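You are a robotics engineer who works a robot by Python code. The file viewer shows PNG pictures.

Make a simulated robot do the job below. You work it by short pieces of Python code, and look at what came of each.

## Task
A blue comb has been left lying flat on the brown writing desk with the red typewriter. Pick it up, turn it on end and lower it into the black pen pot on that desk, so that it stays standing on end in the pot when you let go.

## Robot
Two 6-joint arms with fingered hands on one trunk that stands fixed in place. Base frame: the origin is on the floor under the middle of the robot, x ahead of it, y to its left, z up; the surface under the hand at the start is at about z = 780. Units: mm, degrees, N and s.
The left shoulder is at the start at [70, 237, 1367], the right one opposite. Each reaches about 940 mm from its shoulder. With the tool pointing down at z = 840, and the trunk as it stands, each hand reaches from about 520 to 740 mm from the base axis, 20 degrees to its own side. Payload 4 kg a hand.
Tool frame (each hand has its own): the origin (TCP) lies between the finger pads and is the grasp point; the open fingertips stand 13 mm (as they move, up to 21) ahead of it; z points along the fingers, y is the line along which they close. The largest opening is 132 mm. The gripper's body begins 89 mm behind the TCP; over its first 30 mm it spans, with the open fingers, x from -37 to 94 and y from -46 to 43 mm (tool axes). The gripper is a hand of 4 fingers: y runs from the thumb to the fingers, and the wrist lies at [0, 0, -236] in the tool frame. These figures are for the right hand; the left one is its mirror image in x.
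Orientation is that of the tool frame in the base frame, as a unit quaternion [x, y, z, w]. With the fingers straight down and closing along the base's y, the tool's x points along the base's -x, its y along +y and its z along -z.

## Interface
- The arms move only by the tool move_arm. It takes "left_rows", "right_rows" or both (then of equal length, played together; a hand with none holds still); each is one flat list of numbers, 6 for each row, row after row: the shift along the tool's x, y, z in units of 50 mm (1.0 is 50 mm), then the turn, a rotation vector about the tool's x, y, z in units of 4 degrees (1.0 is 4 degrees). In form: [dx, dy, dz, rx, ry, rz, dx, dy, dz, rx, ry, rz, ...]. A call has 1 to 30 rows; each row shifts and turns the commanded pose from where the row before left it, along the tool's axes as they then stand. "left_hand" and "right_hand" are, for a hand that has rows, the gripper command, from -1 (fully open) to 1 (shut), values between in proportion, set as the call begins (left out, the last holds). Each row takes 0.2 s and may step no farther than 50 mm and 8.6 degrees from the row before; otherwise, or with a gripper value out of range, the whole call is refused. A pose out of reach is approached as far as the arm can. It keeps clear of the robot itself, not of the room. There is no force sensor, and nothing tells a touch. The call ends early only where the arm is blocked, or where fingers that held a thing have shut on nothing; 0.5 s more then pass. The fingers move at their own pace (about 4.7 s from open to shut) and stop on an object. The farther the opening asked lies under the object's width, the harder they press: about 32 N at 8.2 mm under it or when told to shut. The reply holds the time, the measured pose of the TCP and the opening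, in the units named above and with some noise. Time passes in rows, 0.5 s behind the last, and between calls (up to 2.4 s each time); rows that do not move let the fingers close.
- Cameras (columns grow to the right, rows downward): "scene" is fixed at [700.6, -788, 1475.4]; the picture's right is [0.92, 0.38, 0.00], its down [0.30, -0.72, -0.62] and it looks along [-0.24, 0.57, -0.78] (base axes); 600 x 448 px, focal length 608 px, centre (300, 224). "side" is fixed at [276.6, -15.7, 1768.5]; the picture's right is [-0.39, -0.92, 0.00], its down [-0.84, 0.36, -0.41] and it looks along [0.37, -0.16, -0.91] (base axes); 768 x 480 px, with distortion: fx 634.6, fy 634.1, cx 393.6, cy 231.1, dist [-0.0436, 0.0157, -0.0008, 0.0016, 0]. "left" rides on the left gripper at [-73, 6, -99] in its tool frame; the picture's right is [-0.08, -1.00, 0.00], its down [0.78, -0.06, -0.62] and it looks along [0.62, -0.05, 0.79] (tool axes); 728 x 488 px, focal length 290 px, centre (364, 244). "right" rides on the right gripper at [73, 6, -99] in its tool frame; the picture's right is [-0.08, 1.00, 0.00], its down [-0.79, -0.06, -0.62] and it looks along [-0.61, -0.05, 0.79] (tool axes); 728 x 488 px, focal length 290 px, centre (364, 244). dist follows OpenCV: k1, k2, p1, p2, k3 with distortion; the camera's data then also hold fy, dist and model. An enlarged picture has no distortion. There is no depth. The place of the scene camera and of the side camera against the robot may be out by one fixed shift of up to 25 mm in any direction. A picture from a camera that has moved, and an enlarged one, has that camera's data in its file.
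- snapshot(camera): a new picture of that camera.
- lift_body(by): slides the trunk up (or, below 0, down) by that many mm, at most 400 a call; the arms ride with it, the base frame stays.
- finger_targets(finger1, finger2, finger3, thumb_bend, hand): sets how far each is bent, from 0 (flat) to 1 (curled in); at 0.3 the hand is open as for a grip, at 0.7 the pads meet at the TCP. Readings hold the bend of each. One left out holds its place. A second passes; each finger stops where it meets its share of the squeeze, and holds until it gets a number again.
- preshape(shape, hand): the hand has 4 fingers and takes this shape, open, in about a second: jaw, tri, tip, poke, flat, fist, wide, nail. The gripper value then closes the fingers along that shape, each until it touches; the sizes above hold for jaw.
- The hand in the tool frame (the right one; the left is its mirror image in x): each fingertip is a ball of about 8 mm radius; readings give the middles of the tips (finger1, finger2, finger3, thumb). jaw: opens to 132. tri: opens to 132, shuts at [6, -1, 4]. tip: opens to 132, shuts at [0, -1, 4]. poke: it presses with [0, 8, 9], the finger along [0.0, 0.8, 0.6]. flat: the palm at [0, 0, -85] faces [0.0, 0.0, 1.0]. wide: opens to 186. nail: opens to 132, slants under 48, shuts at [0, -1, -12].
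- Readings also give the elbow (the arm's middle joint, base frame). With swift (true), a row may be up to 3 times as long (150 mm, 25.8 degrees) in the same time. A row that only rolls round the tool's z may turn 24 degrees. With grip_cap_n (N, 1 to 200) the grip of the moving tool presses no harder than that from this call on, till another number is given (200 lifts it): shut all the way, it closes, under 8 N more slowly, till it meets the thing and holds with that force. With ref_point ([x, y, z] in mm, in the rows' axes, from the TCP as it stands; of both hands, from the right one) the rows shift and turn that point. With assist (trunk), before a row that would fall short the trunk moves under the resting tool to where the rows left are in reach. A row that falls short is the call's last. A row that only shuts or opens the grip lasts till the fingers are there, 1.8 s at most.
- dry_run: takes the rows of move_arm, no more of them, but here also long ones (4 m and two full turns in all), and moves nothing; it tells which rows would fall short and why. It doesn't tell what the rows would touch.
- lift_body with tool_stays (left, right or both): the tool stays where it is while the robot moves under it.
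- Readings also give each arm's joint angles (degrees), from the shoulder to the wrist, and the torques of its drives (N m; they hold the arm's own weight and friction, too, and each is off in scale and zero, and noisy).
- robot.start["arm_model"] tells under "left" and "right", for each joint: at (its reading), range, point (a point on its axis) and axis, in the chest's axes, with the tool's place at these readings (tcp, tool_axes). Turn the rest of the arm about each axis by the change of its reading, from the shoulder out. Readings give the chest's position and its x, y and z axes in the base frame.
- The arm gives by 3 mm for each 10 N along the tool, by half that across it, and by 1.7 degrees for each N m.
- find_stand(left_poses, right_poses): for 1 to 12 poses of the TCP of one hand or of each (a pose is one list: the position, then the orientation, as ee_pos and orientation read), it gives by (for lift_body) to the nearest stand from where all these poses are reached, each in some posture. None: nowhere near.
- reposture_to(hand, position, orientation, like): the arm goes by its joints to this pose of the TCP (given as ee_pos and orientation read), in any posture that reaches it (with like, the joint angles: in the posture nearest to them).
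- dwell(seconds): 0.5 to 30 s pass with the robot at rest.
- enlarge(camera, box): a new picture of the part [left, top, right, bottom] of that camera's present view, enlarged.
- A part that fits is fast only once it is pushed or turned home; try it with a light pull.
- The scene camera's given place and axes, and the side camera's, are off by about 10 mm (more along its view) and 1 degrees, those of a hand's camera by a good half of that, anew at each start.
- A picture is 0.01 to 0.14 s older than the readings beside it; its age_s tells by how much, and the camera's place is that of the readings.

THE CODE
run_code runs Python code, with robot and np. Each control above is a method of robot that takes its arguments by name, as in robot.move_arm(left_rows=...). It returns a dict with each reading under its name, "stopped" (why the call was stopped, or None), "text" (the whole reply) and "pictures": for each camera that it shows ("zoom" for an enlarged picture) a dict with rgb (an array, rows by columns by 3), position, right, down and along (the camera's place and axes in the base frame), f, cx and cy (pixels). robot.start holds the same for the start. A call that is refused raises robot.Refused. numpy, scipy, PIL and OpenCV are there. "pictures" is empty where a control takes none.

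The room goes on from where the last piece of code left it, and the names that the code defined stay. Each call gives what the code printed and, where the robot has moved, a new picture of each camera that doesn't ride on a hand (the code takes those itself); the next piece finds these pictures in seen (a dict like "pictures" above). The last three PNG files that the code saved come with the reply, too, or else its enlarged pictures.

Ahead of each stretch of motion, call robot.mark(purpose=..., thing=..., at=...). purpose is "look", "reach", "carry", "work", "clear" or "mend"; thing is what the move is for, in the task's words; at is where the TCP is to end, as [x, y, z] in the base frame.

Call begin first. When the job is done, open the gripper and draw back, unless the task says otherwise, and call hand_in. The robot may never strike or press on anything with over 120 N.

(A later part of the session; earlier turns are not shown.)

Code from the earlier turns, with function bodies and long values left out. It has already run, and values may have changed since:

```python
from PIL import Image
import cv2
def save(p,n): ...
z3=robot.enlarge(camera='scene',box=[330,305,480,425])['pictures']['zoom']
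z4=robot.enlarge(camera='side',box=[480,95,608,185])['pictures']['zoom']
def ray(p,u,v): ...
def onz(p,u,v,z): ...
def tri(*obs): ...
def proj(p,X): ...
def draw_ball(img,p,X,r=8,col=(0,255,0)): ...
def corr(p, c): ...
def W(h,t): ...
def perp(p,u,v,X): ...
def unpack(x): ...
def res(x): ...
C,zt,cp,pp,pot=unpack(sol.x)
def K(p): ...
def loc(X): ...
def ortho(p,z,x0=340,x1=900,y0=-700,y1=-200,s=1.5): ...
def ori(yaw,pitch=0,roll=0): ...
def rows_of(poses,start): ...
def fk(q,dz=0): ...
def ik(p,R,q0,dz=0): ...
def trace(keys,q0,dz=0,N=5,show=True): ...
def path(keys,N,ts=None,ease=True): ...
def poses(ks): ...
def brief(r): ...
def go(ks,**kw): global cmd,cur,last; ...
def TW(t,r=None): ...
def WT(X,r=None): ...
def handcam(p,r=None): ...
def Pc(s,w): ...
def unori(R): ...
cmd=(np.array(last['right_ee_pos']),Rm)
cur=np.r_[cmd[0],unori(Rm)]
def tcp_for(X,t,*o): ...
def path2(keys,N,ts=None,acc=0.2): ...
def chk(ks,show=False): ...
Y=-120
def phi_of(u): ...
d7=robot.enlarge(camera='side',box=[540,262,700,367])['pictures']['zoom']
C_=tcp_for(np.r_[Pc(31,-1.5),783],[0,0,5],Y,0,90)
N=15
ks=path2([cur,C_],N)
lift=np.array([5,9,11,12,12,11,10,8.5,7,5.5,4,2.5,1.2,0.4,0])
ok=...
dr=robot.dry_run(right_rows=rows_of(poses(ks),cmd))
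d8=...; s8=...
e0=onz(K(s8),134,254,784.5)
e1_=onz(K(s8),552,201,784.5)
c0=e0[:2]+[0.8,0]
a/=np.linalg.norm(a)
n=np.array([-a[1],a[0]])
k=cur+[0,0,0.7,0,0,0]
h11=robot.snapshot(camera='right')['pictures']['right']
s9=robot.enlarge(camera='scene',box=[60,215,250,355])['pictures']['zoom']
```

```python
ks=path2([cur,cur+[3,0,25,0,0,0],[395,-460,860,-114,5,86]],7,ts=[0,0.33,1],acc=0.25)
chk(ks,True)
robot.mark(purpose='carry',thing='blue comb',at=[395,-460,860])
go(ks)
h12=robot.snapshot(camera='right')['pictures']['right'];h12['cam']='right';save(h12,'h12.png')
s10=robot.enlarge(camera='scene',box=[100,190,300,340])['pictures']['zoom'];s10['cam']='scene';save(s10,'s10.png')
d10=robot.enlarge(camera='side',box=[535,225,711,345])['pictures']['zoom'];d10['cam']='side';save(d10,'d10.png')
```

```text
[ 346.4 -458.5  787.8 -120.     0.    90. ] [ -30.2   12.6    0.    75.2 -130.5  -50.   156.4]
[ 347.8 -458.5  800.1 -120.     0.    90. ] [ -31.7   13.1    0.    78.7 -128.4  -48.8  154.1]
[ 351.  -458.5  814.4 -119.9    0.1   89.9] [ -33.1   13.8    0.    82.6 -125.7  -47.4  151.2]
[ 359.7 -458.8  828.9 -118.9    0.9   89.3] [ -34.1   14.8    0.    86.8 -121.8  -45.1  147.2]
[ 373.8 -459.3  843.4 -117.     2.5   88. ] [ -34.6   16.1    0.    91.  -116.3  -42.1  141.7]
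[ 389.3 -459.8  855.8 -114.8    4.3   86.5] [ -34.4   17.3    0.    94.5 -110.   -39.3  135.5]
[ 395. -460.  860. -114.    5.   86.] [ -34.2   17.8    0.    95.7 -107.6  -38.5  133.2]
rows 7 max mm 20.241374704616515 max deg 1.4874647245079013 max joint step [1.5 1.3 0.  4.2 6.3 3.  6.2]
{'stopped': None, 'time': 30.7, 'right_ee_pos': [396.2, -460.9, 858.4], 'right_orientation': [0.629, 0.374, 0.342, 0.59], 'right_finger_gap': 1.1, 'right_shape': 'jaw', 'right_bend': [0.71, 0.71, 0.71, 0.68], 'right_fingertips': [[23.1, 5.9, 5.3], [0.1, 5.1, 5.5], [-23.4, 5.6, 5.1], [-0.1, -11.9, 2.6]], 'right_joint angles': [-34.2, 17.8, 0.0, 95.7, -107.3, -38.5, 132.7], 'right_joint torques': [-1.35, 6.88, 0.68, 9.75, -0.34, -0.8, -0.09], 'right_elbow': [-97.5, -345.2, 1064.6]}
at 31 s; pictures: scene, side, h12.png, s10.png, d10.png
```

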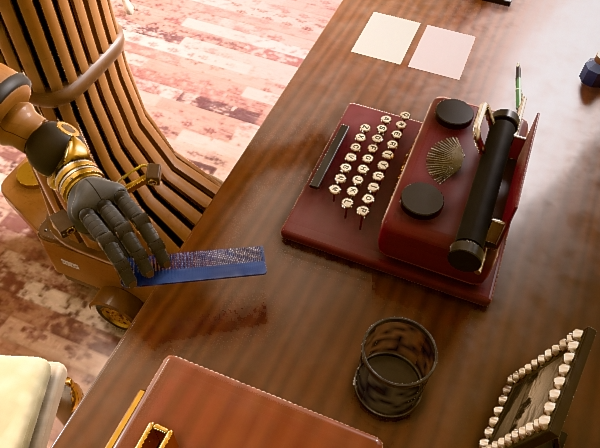

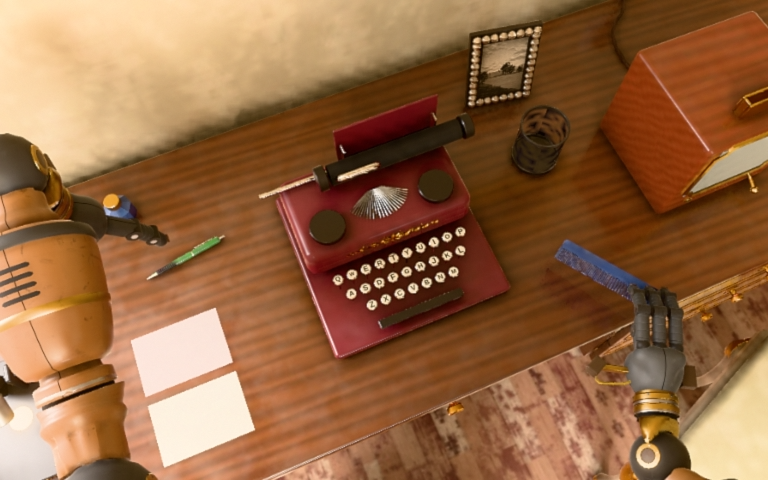

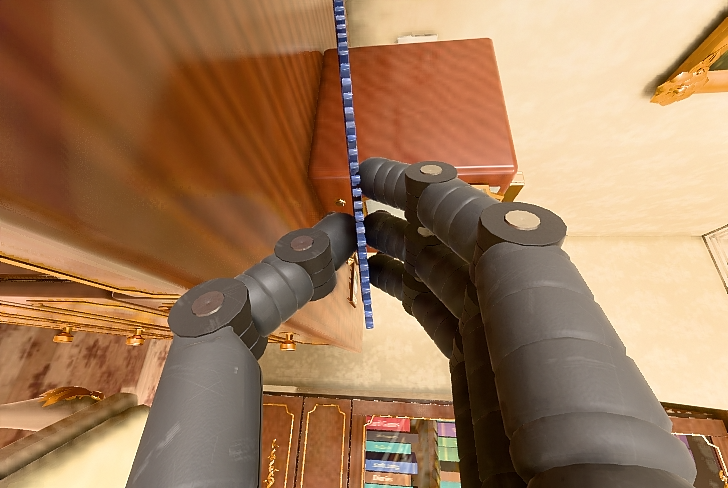

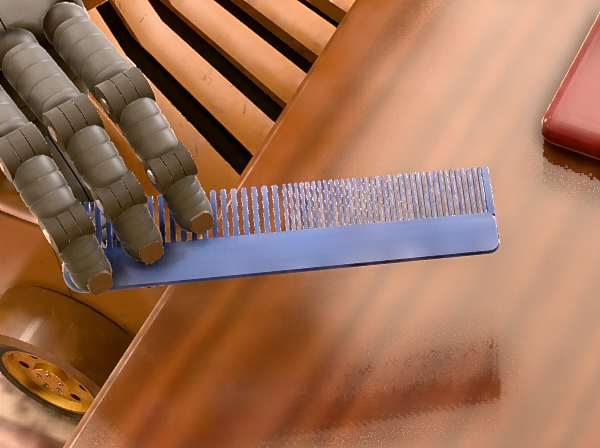

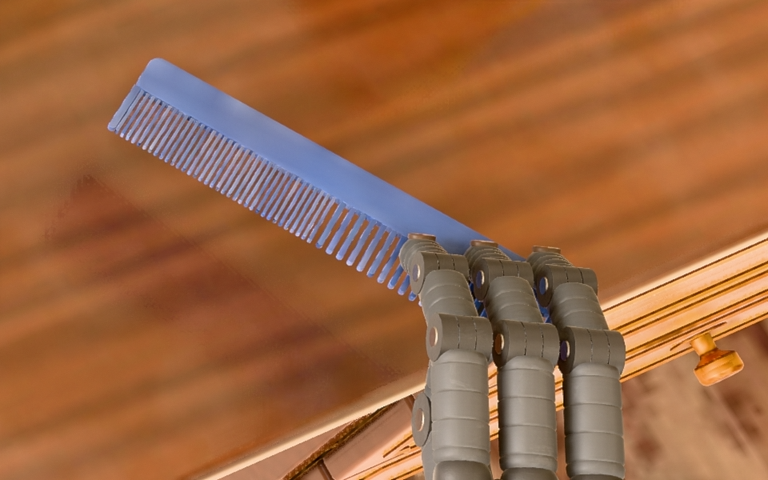

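```python
nf=tri((K(s10),494,213),(K(d10),135,85));tf=tri((K(s10),487,167),(K(d10),109,128));tm=tri((K(s10),275,185),(K(d10),319,247));nm_=tri((K(s10),280,232),(K(d10),348,205))
for X in (nf,tf,nm_,tm): print(X,WT(X[0]))
ad=(WT(nf[0])+WT(tf[0])-WT(nm_[0])-WT(tm[0]));ad/=np.linalg.norm(ad);print('axis',ad*100,np.degrees(np.arctan2(ad[0],ad[2])))
Bt=WT(nf[0])+(WT(tf[0])-WT(nf[0]))*3.3/23.3+[0,-2,0];print(Bt)
OF=[-28,61.3,12]
print('axis final',ori(*OF).apply(ad)*100)
yl=np.array([np.sin(np.radians(28)),np.cos(np.radians(28)),0])
B=np.r_[pot[:2],783]-7*yl
F=B-ori(*OF).apply(Bt);print(F)
ks=path2([cur,[540,-463,1000,-72,32,50],[F[0],F[1],F[2]+125,*OF]],21)
q=np.array(last['right_joint angles'])
for k in ks:
    q,e=ik(k[:3],ori(*k[3:]),q);b=k[:3]+ori(*k[3:]).apply(Bt)
    print(k,q[4:],'end',b,round(np.linalg.norm(b[:2]-pot[:2])),'wrist',fk(q)[2][5])
chk(ks)
print('camera',F+ori(*OF).apply([94,0,-85]))
print(robot.dry_run(right_rows=rows_of(poses(list(ks)+[np.r_[F,OF]]),cmd))['text'])
```

```text
(array([ 516.8, -386. ,  849. ]), [0.1, 0.1]) [124.2  -3.2  69.3]
(array([ 504.8, -367. ,  851. ]), [0.2, 0.2]) [135.   -2.4  49.5]
(array([ 440.9, -433.3,  856.1]), [1.1, 1.1]) [45.9  0.  25.7]
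(array([ 429.5, -414.1,  858.1]), [0.2, 0.2]) [57.1  0.8  6.3]
axis [87.4 -3.6 48.5] 60.935069169355614
[125.7  -5.   66.5]
axis final [  8.7  15.  -98.5]
[ 694.  -482.4  923.2]
[ 397.  -460.   862.6 -113.4    5.4   85.5] [-105.9  -37.9  131.6] end [ 515.2 -381.6  851.5] 205 wrist [ 190.6 -346.4  881.1]
[ 403.  -460.   870.5 -111.7    6.5   84. ] [-100.4  -36.3  126.7] end [ 520.  -380.1  857.1] 201 wrist [ 195.8 -349.   895. ]
[ 413.  -460.1  883.3 -108.8    8.3   81.5] [-90.4 -34.4 117.6] end [ 527.8 -377.8  865.9] 195 wrist [ 205.  -353.3  917.8]
[ 427.1 -460.2  900.7 -104.7   10.9   78. ] [-75.2 -33.7 104.3] end [ 538.4 -374.7  877.2] 186 wrist [ 218.9 -359.4  948.9]
[ 444.1 -460.4  920.5  -99.7   14.1   73.8] [-57.6 -35.2  89.2] end [ 550.5 -371.3  889.1] 177 wrist [ 236.9 -366.6  984.5]
[ 461.3 -460.7  939.1  -94.7   17.3   69.5] [-42.4 -38.5  76.8] end [ 561.9 -368.4  899.1] 168 wrist [ 256.4 -373.3 1018. ]
[ 478.5 -461.1  956.   -89.7   20.5   65.2] [-29.6 -42.5  66.6] end [ 572.5 -366.2  906.9] 160 wrist [ 277.2 -379.3 1048.8]
[ 496.  -461.6  971.2  -84.7   23.7   60.9] [-18.8 -46.4  57.3] end [ 582.3 -364.9  912.6] 153 wrist [ 299.  -384.3 1076.4]
[ 513.5 -462.1  984.4  -79.6   27.    56.6] [ -9.7 -50.   47.5] end [ 591.5 -364.7  916.1] 146 wrist [ 321.4 -388.  1100.4]
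[ 531.1 -462.7  995.4  -74.6   30.3   52.2] [ -2.3 -53.7  36.8] end [ 600.3 -365.8  917.3] 138 wrist [ 344.  -390.5 1120.4]
[ 548.9 -463.4 1004.3  -69.4   33.7   47.8] [  2.9 -57.3  25.7] end [ 608.7 -368.6  916.5] 130 wrist [ 366.5 -391.8 1136.3]
[ 566.8 -464.5 1012.6  -64.3   37.1   43.4] [  5.9 -60.8  14.8] end [ 617.1 -373.4  915.5] 120 wrist [ 388.4 -392.3 1149.7]
[ 584.8 -466.2 1020.6  -59.1   40.5   38.9] [  7.2 -63.7   4.5] end [ 625.8 -380.5  914.6] 109 wrist [ 409.2 -392.4 1160.5]
[ 603.  -468.2 1028.   -53.9   43.9   34.4] [  7.2 -65.5  -5.2] end [ 635.2 -389.8  913.7] 96 wrist [ 428.7 -392.4 1168.4]
[ 621.3 -470.7 1034.6  -48.7   47.4   29.9] [  6.2 -66.  -14.4] end [ 645.7 -401.1  912.9] 81 wrist [ 446.6 -392.6 1173.2]
[ 639.7 -473.4 1040.2  -43.4   50.9   25.4] [  5.  -65.  -23.1] end [ 657.6 -414.3  911.9] 63 wrist [ 462.7 -393.6 1174.7]
[ 658.3 -476.3 1044.4  -38.1   54.5   20.8] [  3.7 -62.5 -31.2] end [ 671.3 -429.   910.8] 43 wrist [ 477.  -395.8 1172.8]
[ 673.9 -478.9 1046.8  -33.7   57.4   17. ] [  2.9 -59.3 -37.8] end [ 684.4 -442.1  909.7] 25 wrist [ 487.6 -399.2 1168.4]
[ 685.  -480.9 1047.8  -30.5   59.6   14.2] [  2.5 -56.4 -42.3] end [ 694.8 -451.8  908.8] 12 wrist [ 494.6 -402.5 1163.8]
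[ 691.7 -482.  1048.1  -28.6   60.9   12.6] [  2.5 -54.4 -45. ] end [ 701.4 -457.7  908.2] 7 wrist [ 498.6 -405.  1160.3]
[ 694.  -482.4 1048.2  -28.    61.3   12. ] [  2.5 -53.7 -45.9] end [ 703.7 -459.7  908. ] 7 wrist [ 499.9 -405.9 1159.1]
rows 21 max mm 26.158701126253035 max deg 6.834654390299017 max joint step [ 5.2  5.3  0.   5.  17.6  4.  15.1]
camera [ 592.4 -418.6  882.4]
every row is in reach
right fingertips at the last pose, as now bent (base frame): [[693.0, -470.0, 901.0], [701.0, -480.0, 921.0], [709.0, -489.0, 940.0], [692.0, -493.0, 918.0]]
at 31 s; pictures: scene, side
```

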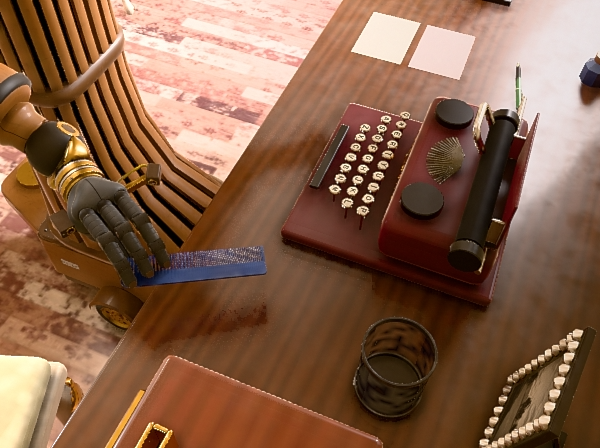

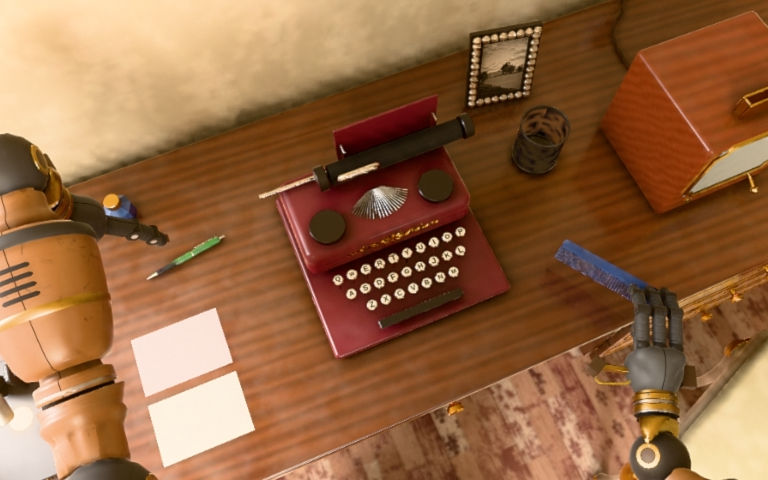

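```python
Bt=np.array([125.7,-7.5,66.5]);F=B-ori(*OF).apply(Bt);print(F)
ks=path2([cur,[540,-463,1000,-72,32,50],[F[0],F[1],F[2]+122,*OF]],22,acc=0.25)
chk(ks)
robot.mark(purpose='carry',thing='blue comb',at=[float(v) for v in ks[-1][:3]])
go(ks)
s11=robot.enlarge(camera='scene',box=[290,215,540,425])['pictures']['zoom'];s11['cam']='scene';save(s11,'s11.png')
d11=robot.enlarge(camera='side',box=[480,45,680,185])['pictures']['zoom'];d11['cam']='side';save(d11,'d11.png')
h13=robot.snapshot(camera='right')['pictures']['right'];h13['cam']='right';save(h13,'h13.png')
```

```text
[ 695.1 -480.3  923.6]
rows 22 max mm 26.285346553301377 max deg 6.842210060915072 max joint step [ 5.3  5.4  0.   4.7 17.   4.  14.2]
{'stopped': None, 'time': 35.7, 'right_ee_pos': [697.4, -480.3, 1044.5], 'right_orientation': [0.261, 0.817, -0.035, 0.513], 'right_finger_gap': 0.8, 'right_shape': 'jaw', 'right_bend': [0.71, 0.71, 0.71, 0.68], 'right_fingertips': [[23.1, 5.9, 5.3], [0.1, 5.1, 5.5], [-23.4, 5.6, 5.1], [-0.1, -11.9, 2.6]], 'right_joint angles': [12.9, 28.9, 0.0, 97.4, 1.7, -53.4, -45.9], 'right_joint torques': [8.39, 9.92, 0.05, 10.1, -0.29, 0.32, -0.05], 'right_elbow': [170.2, -411.0, 1069.6]}
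at 36 s; pictures: scene, side, s11.png, d11.png, h13.png
```

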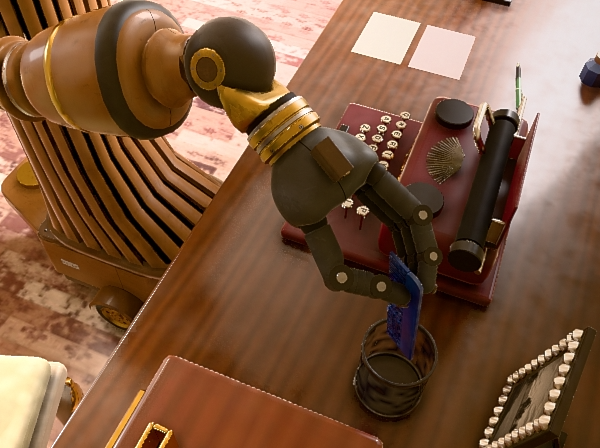

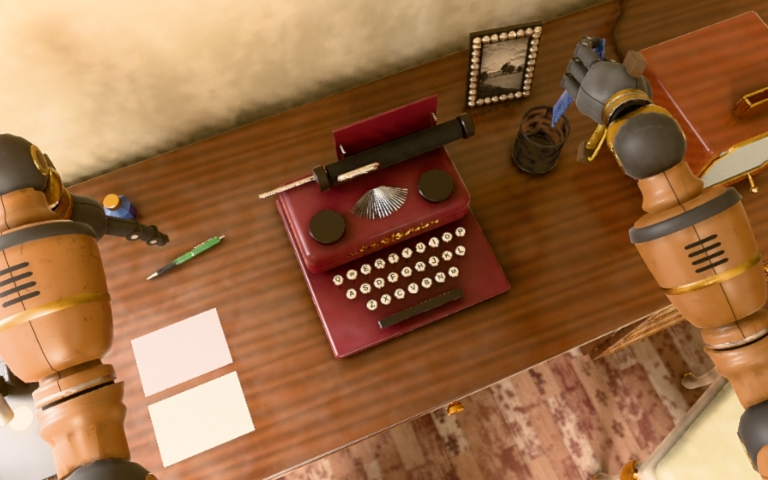

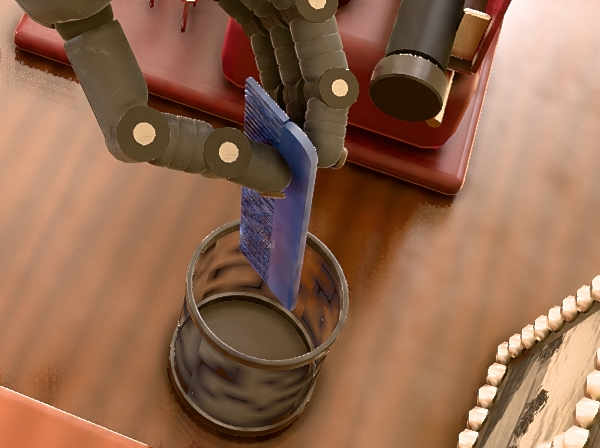

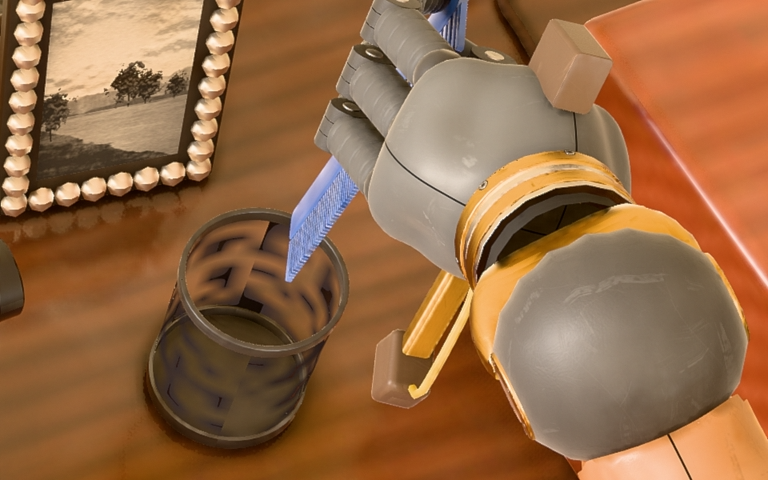

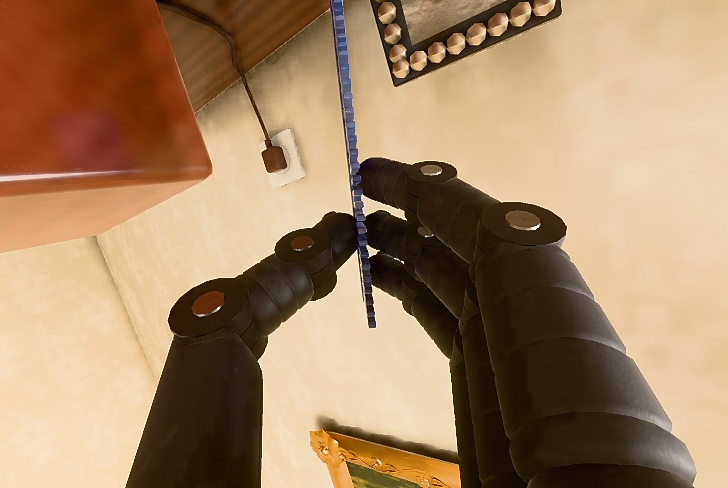

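```python
xl=np.array([yl[1],-yl[0],0]);PC=np.r_[pot[:2],780.4]
def PL(X): e=np.array(X)-PC;return np.array([e@xl,e@yl,e[2]])
t1=tri((K(s11),241,250),(K(d11),288,281));t2=tri((K(s11),290,309),(K(d11),293,214));t3=tri((K(s11),247,78),(K(d11),461,51))
for t in (t1,t2,t3): print(t,PL(t[0]),WT(t[0]))
print('len',np.linalg.norm(t1[0]-t3[0]))
print('rim',[PL(onz(K(s11),u,v,877)) for u,v in [(186,287),(350,302),(275,369)]],[PL(onz(K(d11),u,v,877)) for u,v in [(178,275),(350,290),(260,208)]])
for p,nm in((s11,'a.png'),(d11,'b.png')):
    img=p['rgb'].copy()
    for z,r_ in((96.5,41),(96.5,37.5),(3,37.5)):
        P=[proj(K(p),PC+[r_*np.cos(t),r_*np.sin(t),z]) for t in np.linspace(0,2*np.pi,60)]
        cv2.polylines(img,[np.round(P).astype(np.int32)],True,(0,255,0),1)
    Image.fromarray(img).save(nm)
# floor height from the far inner edge of the floor in the first close pictures
for z in (1,3,5): print(z,np.linalg.norm(onz(K(z3),228,189,780.4+z)[:2]-pot[:2]),np.linalg.norm(onz(K(z4),335,222,780.4+z)[:2]-pot[:2]))
print('inner rim',[np.linalg.norm(onz(K(p),u,v,877)[:2]-pot[:2]) for p,u,v in [(z3,149,160),(z3,410,190),(z4,268,160),(z4,511,180)]])
```

```text
(array([ 689.3, -451.3,  902.2]), [0.5, 0.5]) [-16.7  -6.4 121.8] [135.9  -8.7  51. ]
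(array([ 721. , -472. ,  901.6]), [1.1, 1.1]) [ 21.   -9.8 121.2] [117.7 -12.   84. ]
(array([ 675. , -476.1, 1074.8]), [0.4, 0.4]) [-17.7 -35.  294.4] [-16.8  -0.4 -34. ]
len 174.9579663804994
rim [array([-27.2, -31.3,  96.6]), array([31.7, 27.1, 96.6]), array([ 32.2, -27.9,  96.6])] [array([-0.9, 41.1, 96.6]), array([ -2.2, -41.6,  96.6]), array([41.2,  1.4, 96.6])]
1 39.646357322327404 39.462611815760305
3 38.68057180788086 38.173350449838125
5 37.71770318680883 36.88705120226011
inner rim [np.float64(38.14308880926864), np.float64(37.432158281240554), np.float64(37.55566339511497), np.float64(37.255266463444165)]
at 36 s; pictures: a.png, b.png
```

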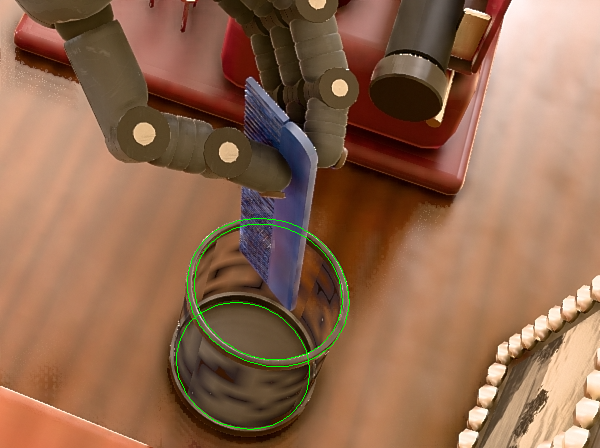

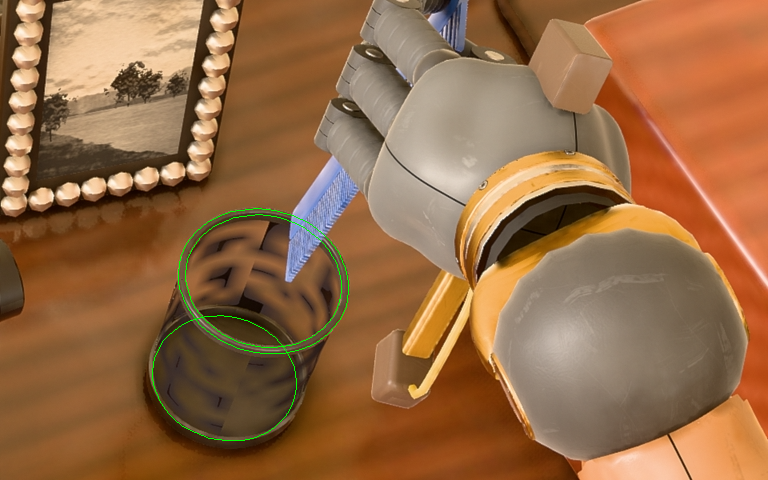

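```python
tgt=cur.copy();tgt[:3]+=-3.5*xl+[0,0,-116.5]
dz=[4,13,26,41,56,71,85,97,106,112,115,116.5]
ks=[np.r_[cur[:3]-3.5*xl*min(1,z/26)-[0,0,z],cur[3:]] for z in dz]
robot.mark(purpose='carry',thing='blue comb',at=[float(v) for v in tgt[:3]])
go(ks)
s12=robot.enlarge(camera='scene',box=[300,290,480,425])['pictures']['zoom'];s12['cam']='scene';save(s12,'s12.png')
d12=robot.enlarge(camera='side',box=[490,80,650,185])['pictures']['zoom'];d12['cam']='side';save(d12,'d12.png')
h14=robot.snapshot(camera='right')['pictures']['right'];h14['cam']='right';save(h14,'h14.png')
```

```text
{'stopped': None, 'time': 38.5, 'right_ee_pos': [693.0, -479.8, 929.4], 'right_orientation': [0.258, 0.818, -0.033, 0.513], 'right_finger_gap': 0.8, 'right_shape': 'jaw', 'right_bend': [0.71, 0.71, 0.71, 0.68], 'right_fingertips': [[23.1, 5.9, 5.3], [0.1, 5.1, 5.5], [-23.4, 5.6, 5.1], [-0.1, -11.9, 2.6]], 'right_joint angles': [9.6, 22.9, 0.0, 83.5, -5.7, -36.4, -43.7], 'right_joint torques': [8.08, 8.91, 0.31, 9.45, -0.03, 0.22, -0.11], 'right_elbow': [158.5, -372.9, 1046.4]}
at 38 s; pictures: scene, side, s12.png, d12.png, h14.png
```

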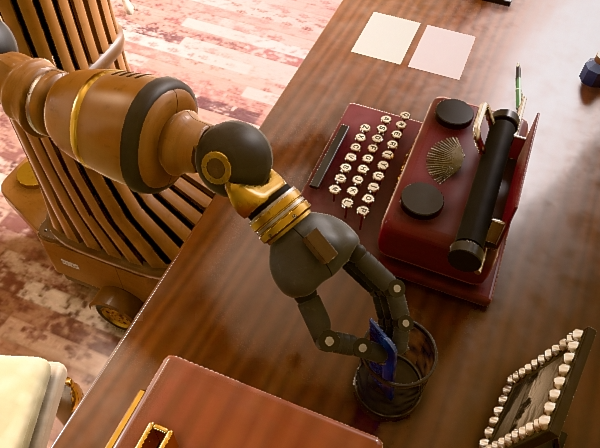

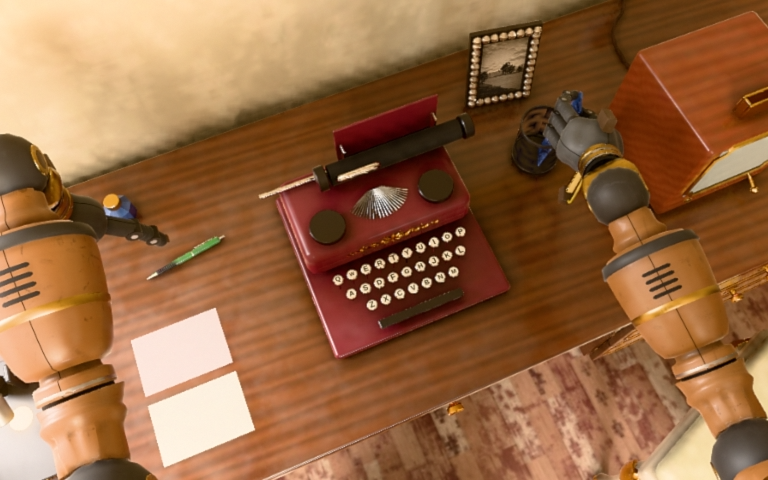

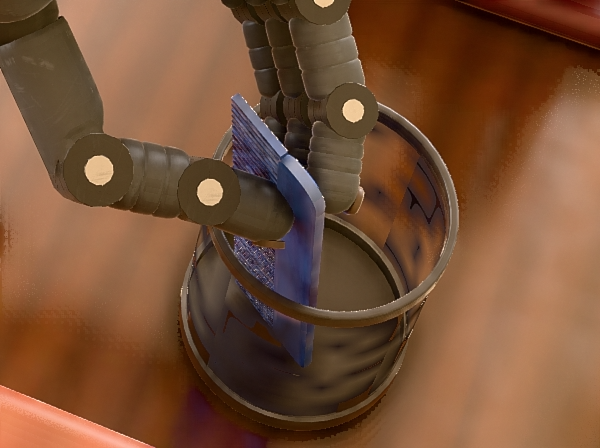

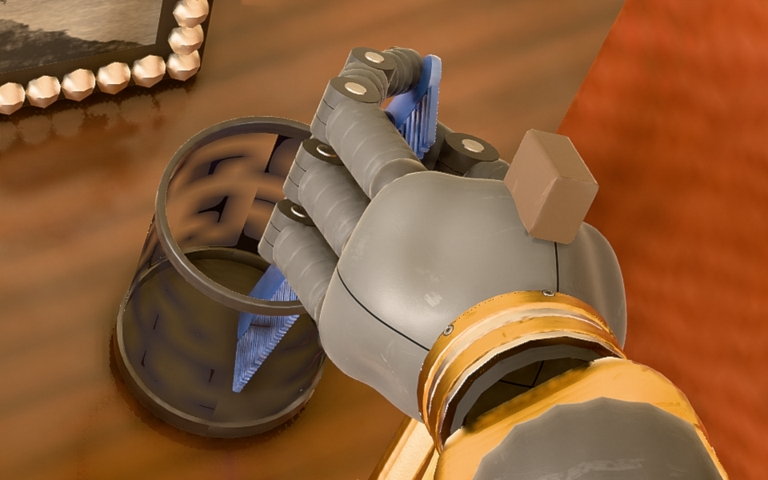

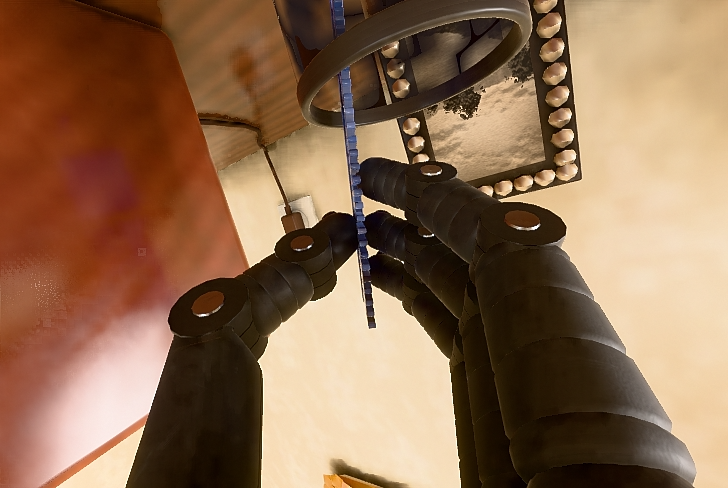

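```python
t3=tri((K(s12),234,96),(K(d12),420,158));t1=tri((K(s12),226,295),(K(d12),236,391))
for t in (t1,t3): print(t,PL(t[0]))
print(PL(TW([135.9,-8.7,51])),PL(TW([117.7,-12,84])))
for z in (2,4,6,8): print(z,PL(onz(K(d12),236,391,780.4+z)),PL(onz(K(s12),303,368,780.4+z)))
s13=robot.enlarge(camera='scene',box=[345,355,435,422])['pictures']['zoom'];s13['cam']='scene';save(s13,'s13.png')
```

```text
(array([ 683.9, -452.3,  780.1]), [2.6, 2.6]) [-21.   -9.8  -0.3]
(array([ 670.4, -471.9,  952.1]), [0.0, 0.0]) [-23.7 -33.4 171.7]
[-21.   -8.1   6.7] [ 16.7 -11.2   6.1]
2 [-20.5  -7.3   2. ] [ 15.8 -10.9   2. ]
4 [-21.6  -6.9   4. ] [ 16.1 -11.7   4. ]
6 [-22.8  -6.5   6. ] [ 16.5 -12.5   6. ]
8 [-23.9  -6.1   8. ] [ 16.9 -13.2   8. ]
at 38 s; pictures: s13.png
```

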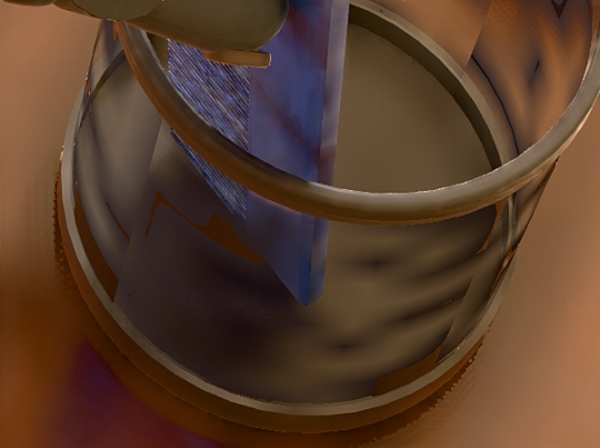

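```python
k=cur.copy();k[:3]+=1.0*xl+[0,0,-2]
robot.mark(purpose='carry',thing='blue comb',at=[float(v) for v in k[:3]])
go([k])
robot.mark(purpose='clear',thing='blue comb',at=[float(v) for v in k[:3]])
go([k],right_hand=1-2*48/132)
s14=robot.enlarge(camera='scene',box=[300,290,480,425])['pictures']['zoom'];s14['cam']='scene';save(s14,'s14.png')
d14=robot.enlarge(camera='side',box=[490,80,650,185])['pictures']['zoom'];d14['cam']='side';save(d14,'d14.png')
h15=robot.snapshot(camera='right')['pictures']['right'];h15['cam']='right';save(h15,'h15.png')
```

```text
{'stopped': None, 'time': 39.0, 'right_ee_pos': [693.0, -479.7, 929.2], 'right_orientation': [0.258, 0.818, -0.034, 0.514], 'right_finger_gap': 0.8, 'right_shape': 'jaw', 'right_bend': [0.71, 0.71, 0.71, 0.68], 'right_fingertips': [[22.5, 5.0, 4.4], [0.1, 5.1, 5.5], [-23.4, 5.6, 5.1], [-0.1, -11.9, 2.6]], 'right_joint angles': [9.7, 22.9, 0.0, 83.3, -5.8, -36.2, -43.7], 'right_joint torques': [8.05, 8.19, 0.36, 7.91, -0.05, 0.07, -0.04], 'right_elbow': [158.5, -372.9, 1046.4]}
{'stopped': None, 'time': 40.6, 'right_ee_pos': [693.2, -478.9, 925.6], 'right_orientation': [0.258, 0.818, -0.034, 0.513], 'right_finger_gap': 48.2, 'right_shape': 'jaw', 'right_bend': [0.55, 0.56, 0.55, 0.55], 'right_fingertips': [[23.5, 31.7, 4.6], [0.6, 31.8, 5.0], [-22.8, 32.0, 5.1], [-0.6, -33.6, 3.4]], 'right_joint angles': [9.7, 22.8, 0.0, 83.1, -5.8, -36.1, -43.7], 'right_joint torques': [8.68, 9.88, 0.31, 10.69, -0.12, 0.39, -0.05], 'right_elbow': [157.4, -377.2, 1048.2]}
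at 41 s; pictures: scene, side, s14.png, d14.png, h15.png
```

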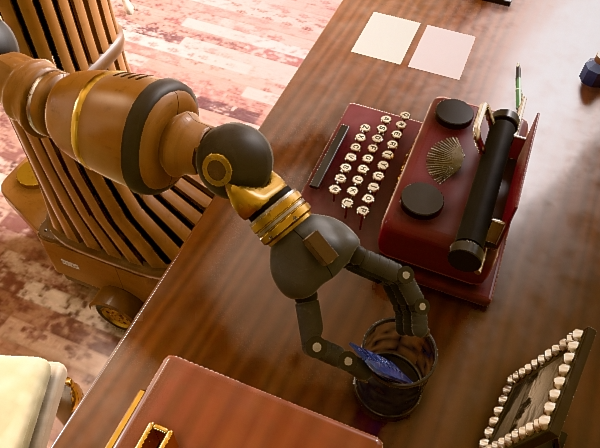

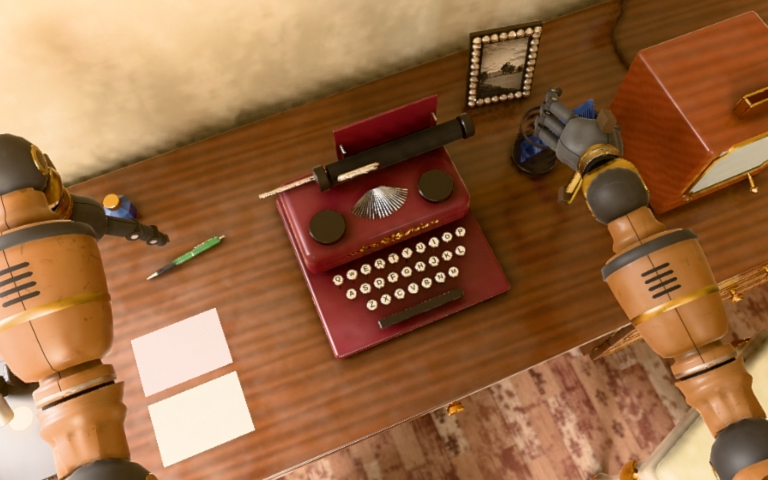

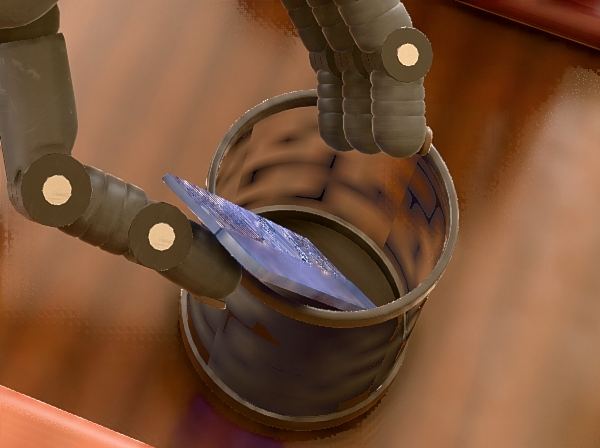

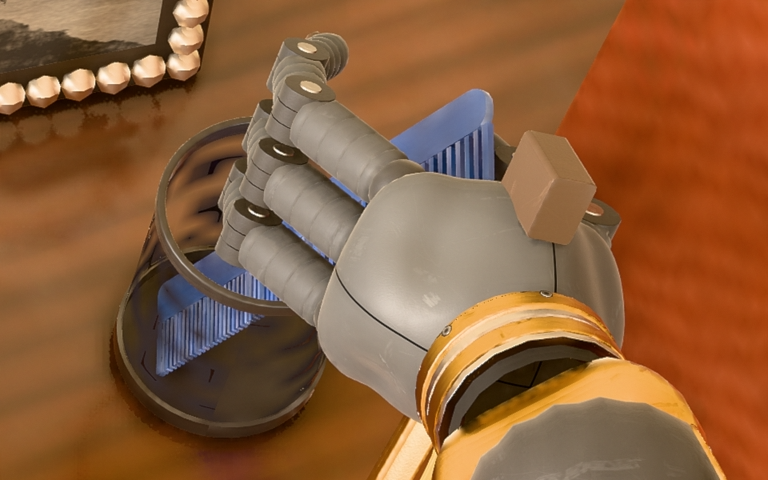

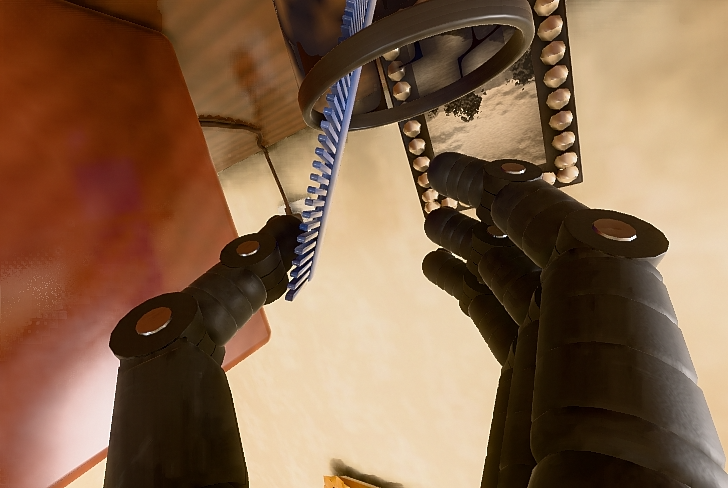

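```python
b1_=PL(onz(K(d14),160,374,785));b2_=PL(onz(K(d14),160,290,785.5));print(b1_,np.linalg.norm(b1_[:2]),b2_,np.linalg.norm(b2_[:2]))
t3=tri((K(s14),165,178),(handcam(h15),289,299));t4=tri((K(s14),255,272),(K(d14),486,94))
for t in (t3,t4): print(t,PL(t[0]),WT(t[0]))
for b_,t in((b1_,t3),(b2_,t4)):
    v=PL(t[0])-b_;print('len',np.linalg.norm(v),'lean',np.degrees(np.arccos(v[2]/np.linalg.norm(v))));m=b_+v*(96-b_[2])/v[2];print('at rim',m,np.linalg.norm(m[:2]))
nn=np.cross(PL(t3[0])-b1_,b2_-b1_);nn/=np.linalg.norm(nn);print('thumb to plane',(PL(TW([0,-33.6,3.4]))-b1_)@nn,PL(TW([0,-33.6,3.4])))
h16=robot.enlarge(camera='right',box=[230,60,500,320])['pictures']['zoom'];save(h16,'h16.png')
d16=robot.enlarge(camera='side',box=[500,115,596,180])['pictures']['zoom'];d16['cam']='side';save(d16,'d16.png')
```

```text
[-17.   22.7   4.6] 28.338024440818376 [20.6 23.1  5.1] 30.941437103682848
(array([ 659.4, -496.6,  936.9]), [0.7, 0.7]) [-21.8 -60.4 156.5] [ -5.  -28.4 -27.4]
(array([ 692.3, -515. ,  935.8]), [0.3, 0.3]) [ 15.9 -61.2 155.4] [-22.4 -29.5   6. ]
len 173.19649759665808 lean 28.712840358807817
at rim [-19.9 -27.3  96. ] 33.78927296340596
len 172.39186815704875 lean 29.325560057834483
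at rim [ 17.7 -27.9  96. ] 33.03488517567463
thumb to plane -10.84487881293403 [  2.8 -61.4 136.6]
at 41 s; pictures: h16.png, d16.png
```

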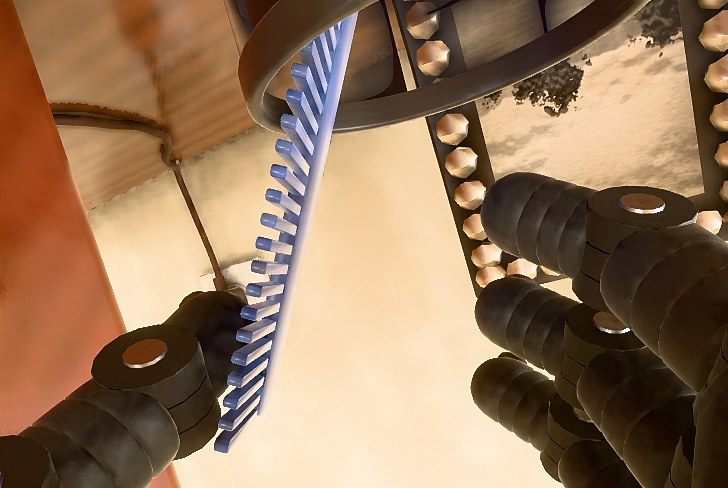

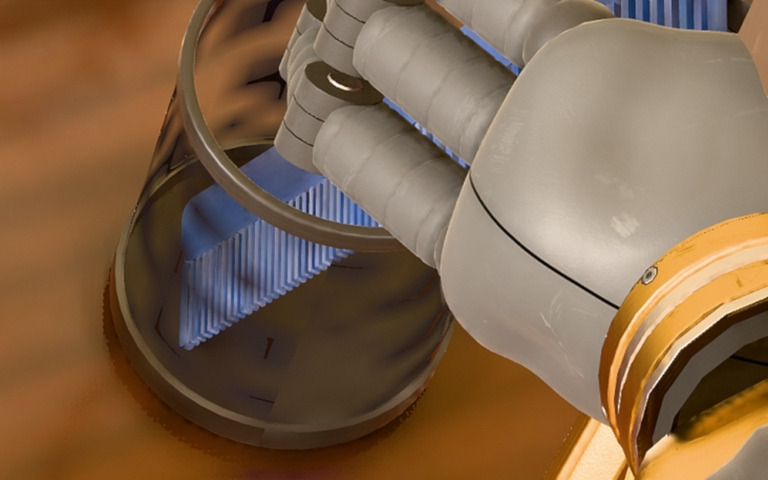

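```python
zt_=ori(*cur[3:]).apply([0,0,1])
side=[1,3,6,8,9,10,10,10,10,10,10,10,10,10,10]
back=[0,0,0,1,4,10,20,35,55,78,101,122,138,147,150]
ks=[np.r_[cur[:3]-s*yl-b*zt_+[0,0,25*max(0,(b-35)/115)],cur[3:]] for s,b in zip(side,back)]
chk(ks)
robot.mark(purpose='clear',thing='blue comb',at=[float(v) for v in ks[-1][:3]])
go(ks,right_hand=-1)
s17=robot.enlarge(camera='scene',box=[300,290,480,425])['pictures']['zoom'];s17['cam']='scene';save(s17,'s17.png')
d17=robot.enlarge(camera='side',box=[490,80,650,185])['pictures']['zoom'];d17['cam']='side';save(d17,'d17.png')
h17=robot.snapshot(camera='right')['pictures']['right'];h17['cam']='right';save(h17,'h17.png')
```

```text
rows 15 max mm 25.730094757369525 max deg 0.0 max joint step [3.1 2.2 0.  5.9 0.5 3.3 2.4]
{'stopped': None, 'time': 43.8, 'right_ee_pos': [564.9, -439.2, 1021.6], 'right_orientation': [0.257, 0.818, -0.033, 0.513], 'right_finger_gap': 131.6, 'right_shape': 'jaw', 'right_bend': [0.3, 0.3, 0.3, 0.3], 'right_fingertips': [[22.9, 74.4, 4.3], [0.0, 73.6, 5.2], [-23.0, 74.5, 5.6], [0.1, -76.5, 3.3]], 'right_joint angles': [-11.6, 37.2, 0.0, 120.4, -5.2, -56.0, -27.9], 'right_joint torques': [4.06, 10.51, 0.23, 8.87, -0.46, 0.26, -0.14], 'right_elbow': [42.7, -455.0, 1084.7]}
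at 44 s; pictures: scene, side, s17.png, d17.png, h17.png
```

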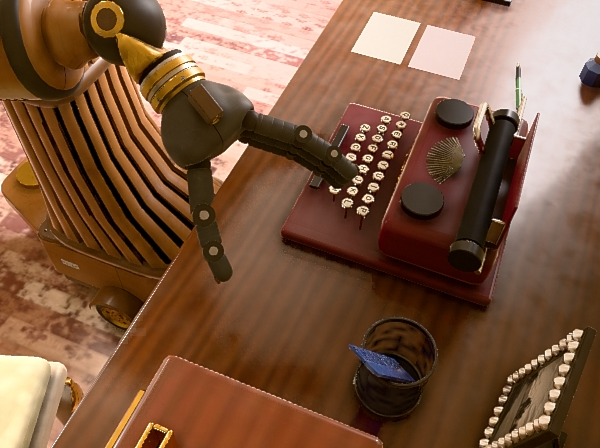

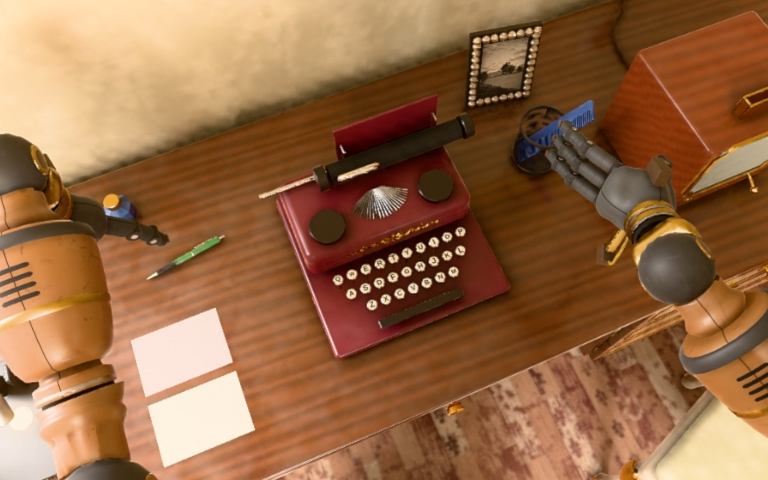

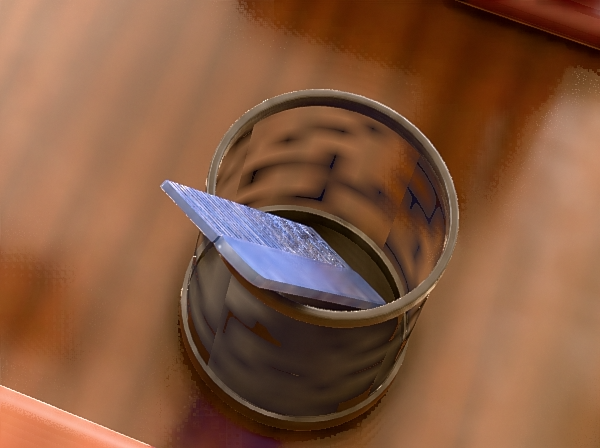

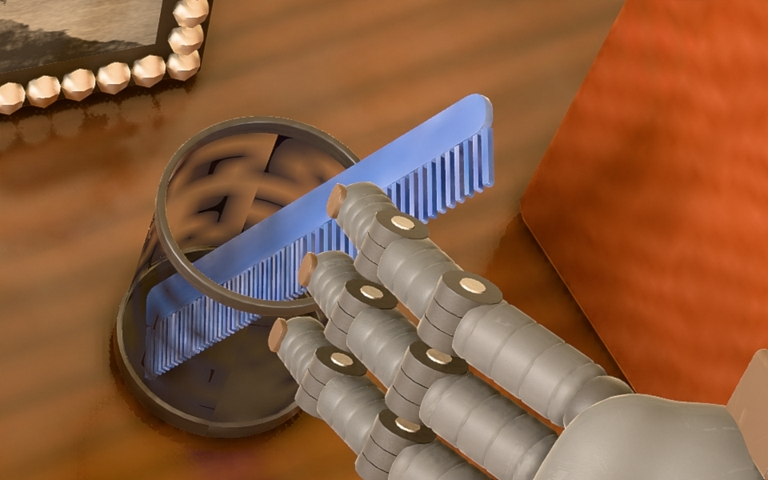

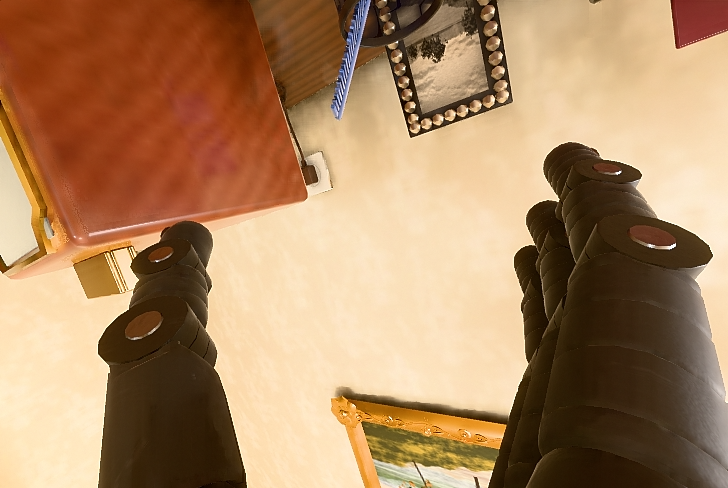

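```python
robot.dwell(seconds=1.5)
s18=robot.enlarge(camera='scene',box=[300,290,480,425])['pictures']['zoom'];s18['cam']='scene';save(s18,'s18.png')
d18=robot.enlarge(camera='side',box=[490,80,650,185])['pictures']['zoom'];d18['cam']='side';save(d18,'d18.png')
def blue(p):
    r=p['rgb'].astype(int);m=(r[...,2]>r[...,0]+30);return m.sum(),np.argwhere(m).mean(0)
print(blue(d17),blue(d18))
t=tri((K(s18),164,184),(K(d18),491,185));b_=PL(onz(K(d18),149,378,785));v=PL(t[0])-b_
print(t,b_,np.linalg.norm(b_[:2]),np.linalg.norm(v),np.degrees(np.arccos(v[2]/np.linalg.norm(v))))
```

```text
(np.int64(21781), array([216.8, 341.2])) (np.int64(21617), array([216.8, 341.1]))
(array([ 659.3, -498.4,  935.4]), [0.1, 0.1]) [-19.1  26.9   4.6] 33.033771673420596 174.74442190982055 30.60635552143346
at 45 s; pictures: scene, side, s18.png, d18.png
```

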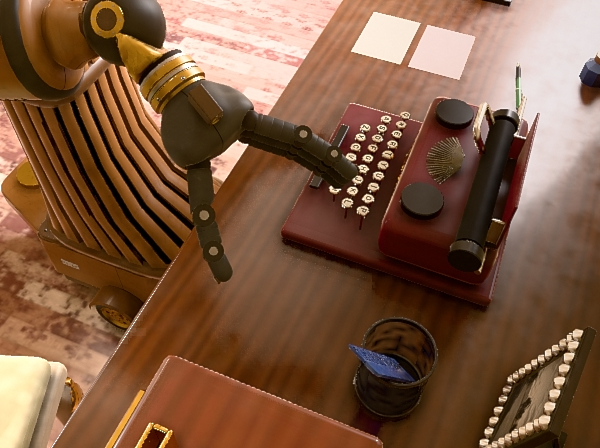

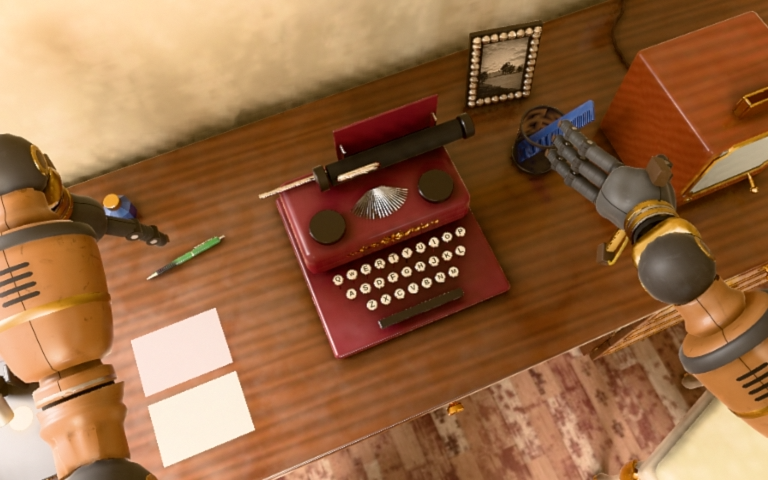

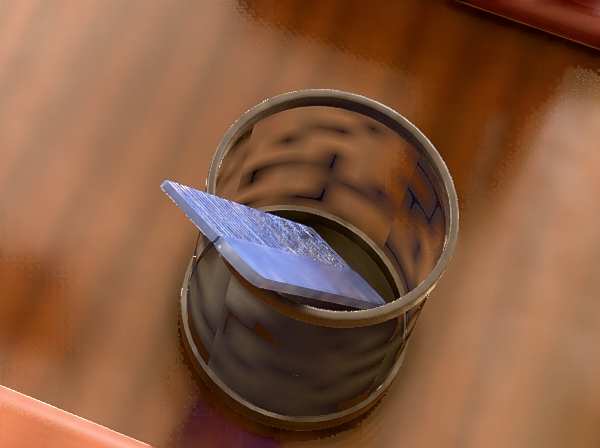

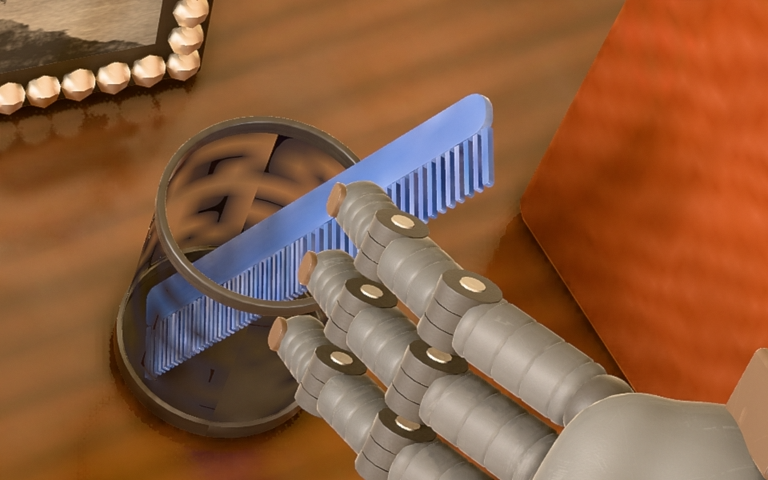

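Request:
hand_in()

```text
Handed in.
```

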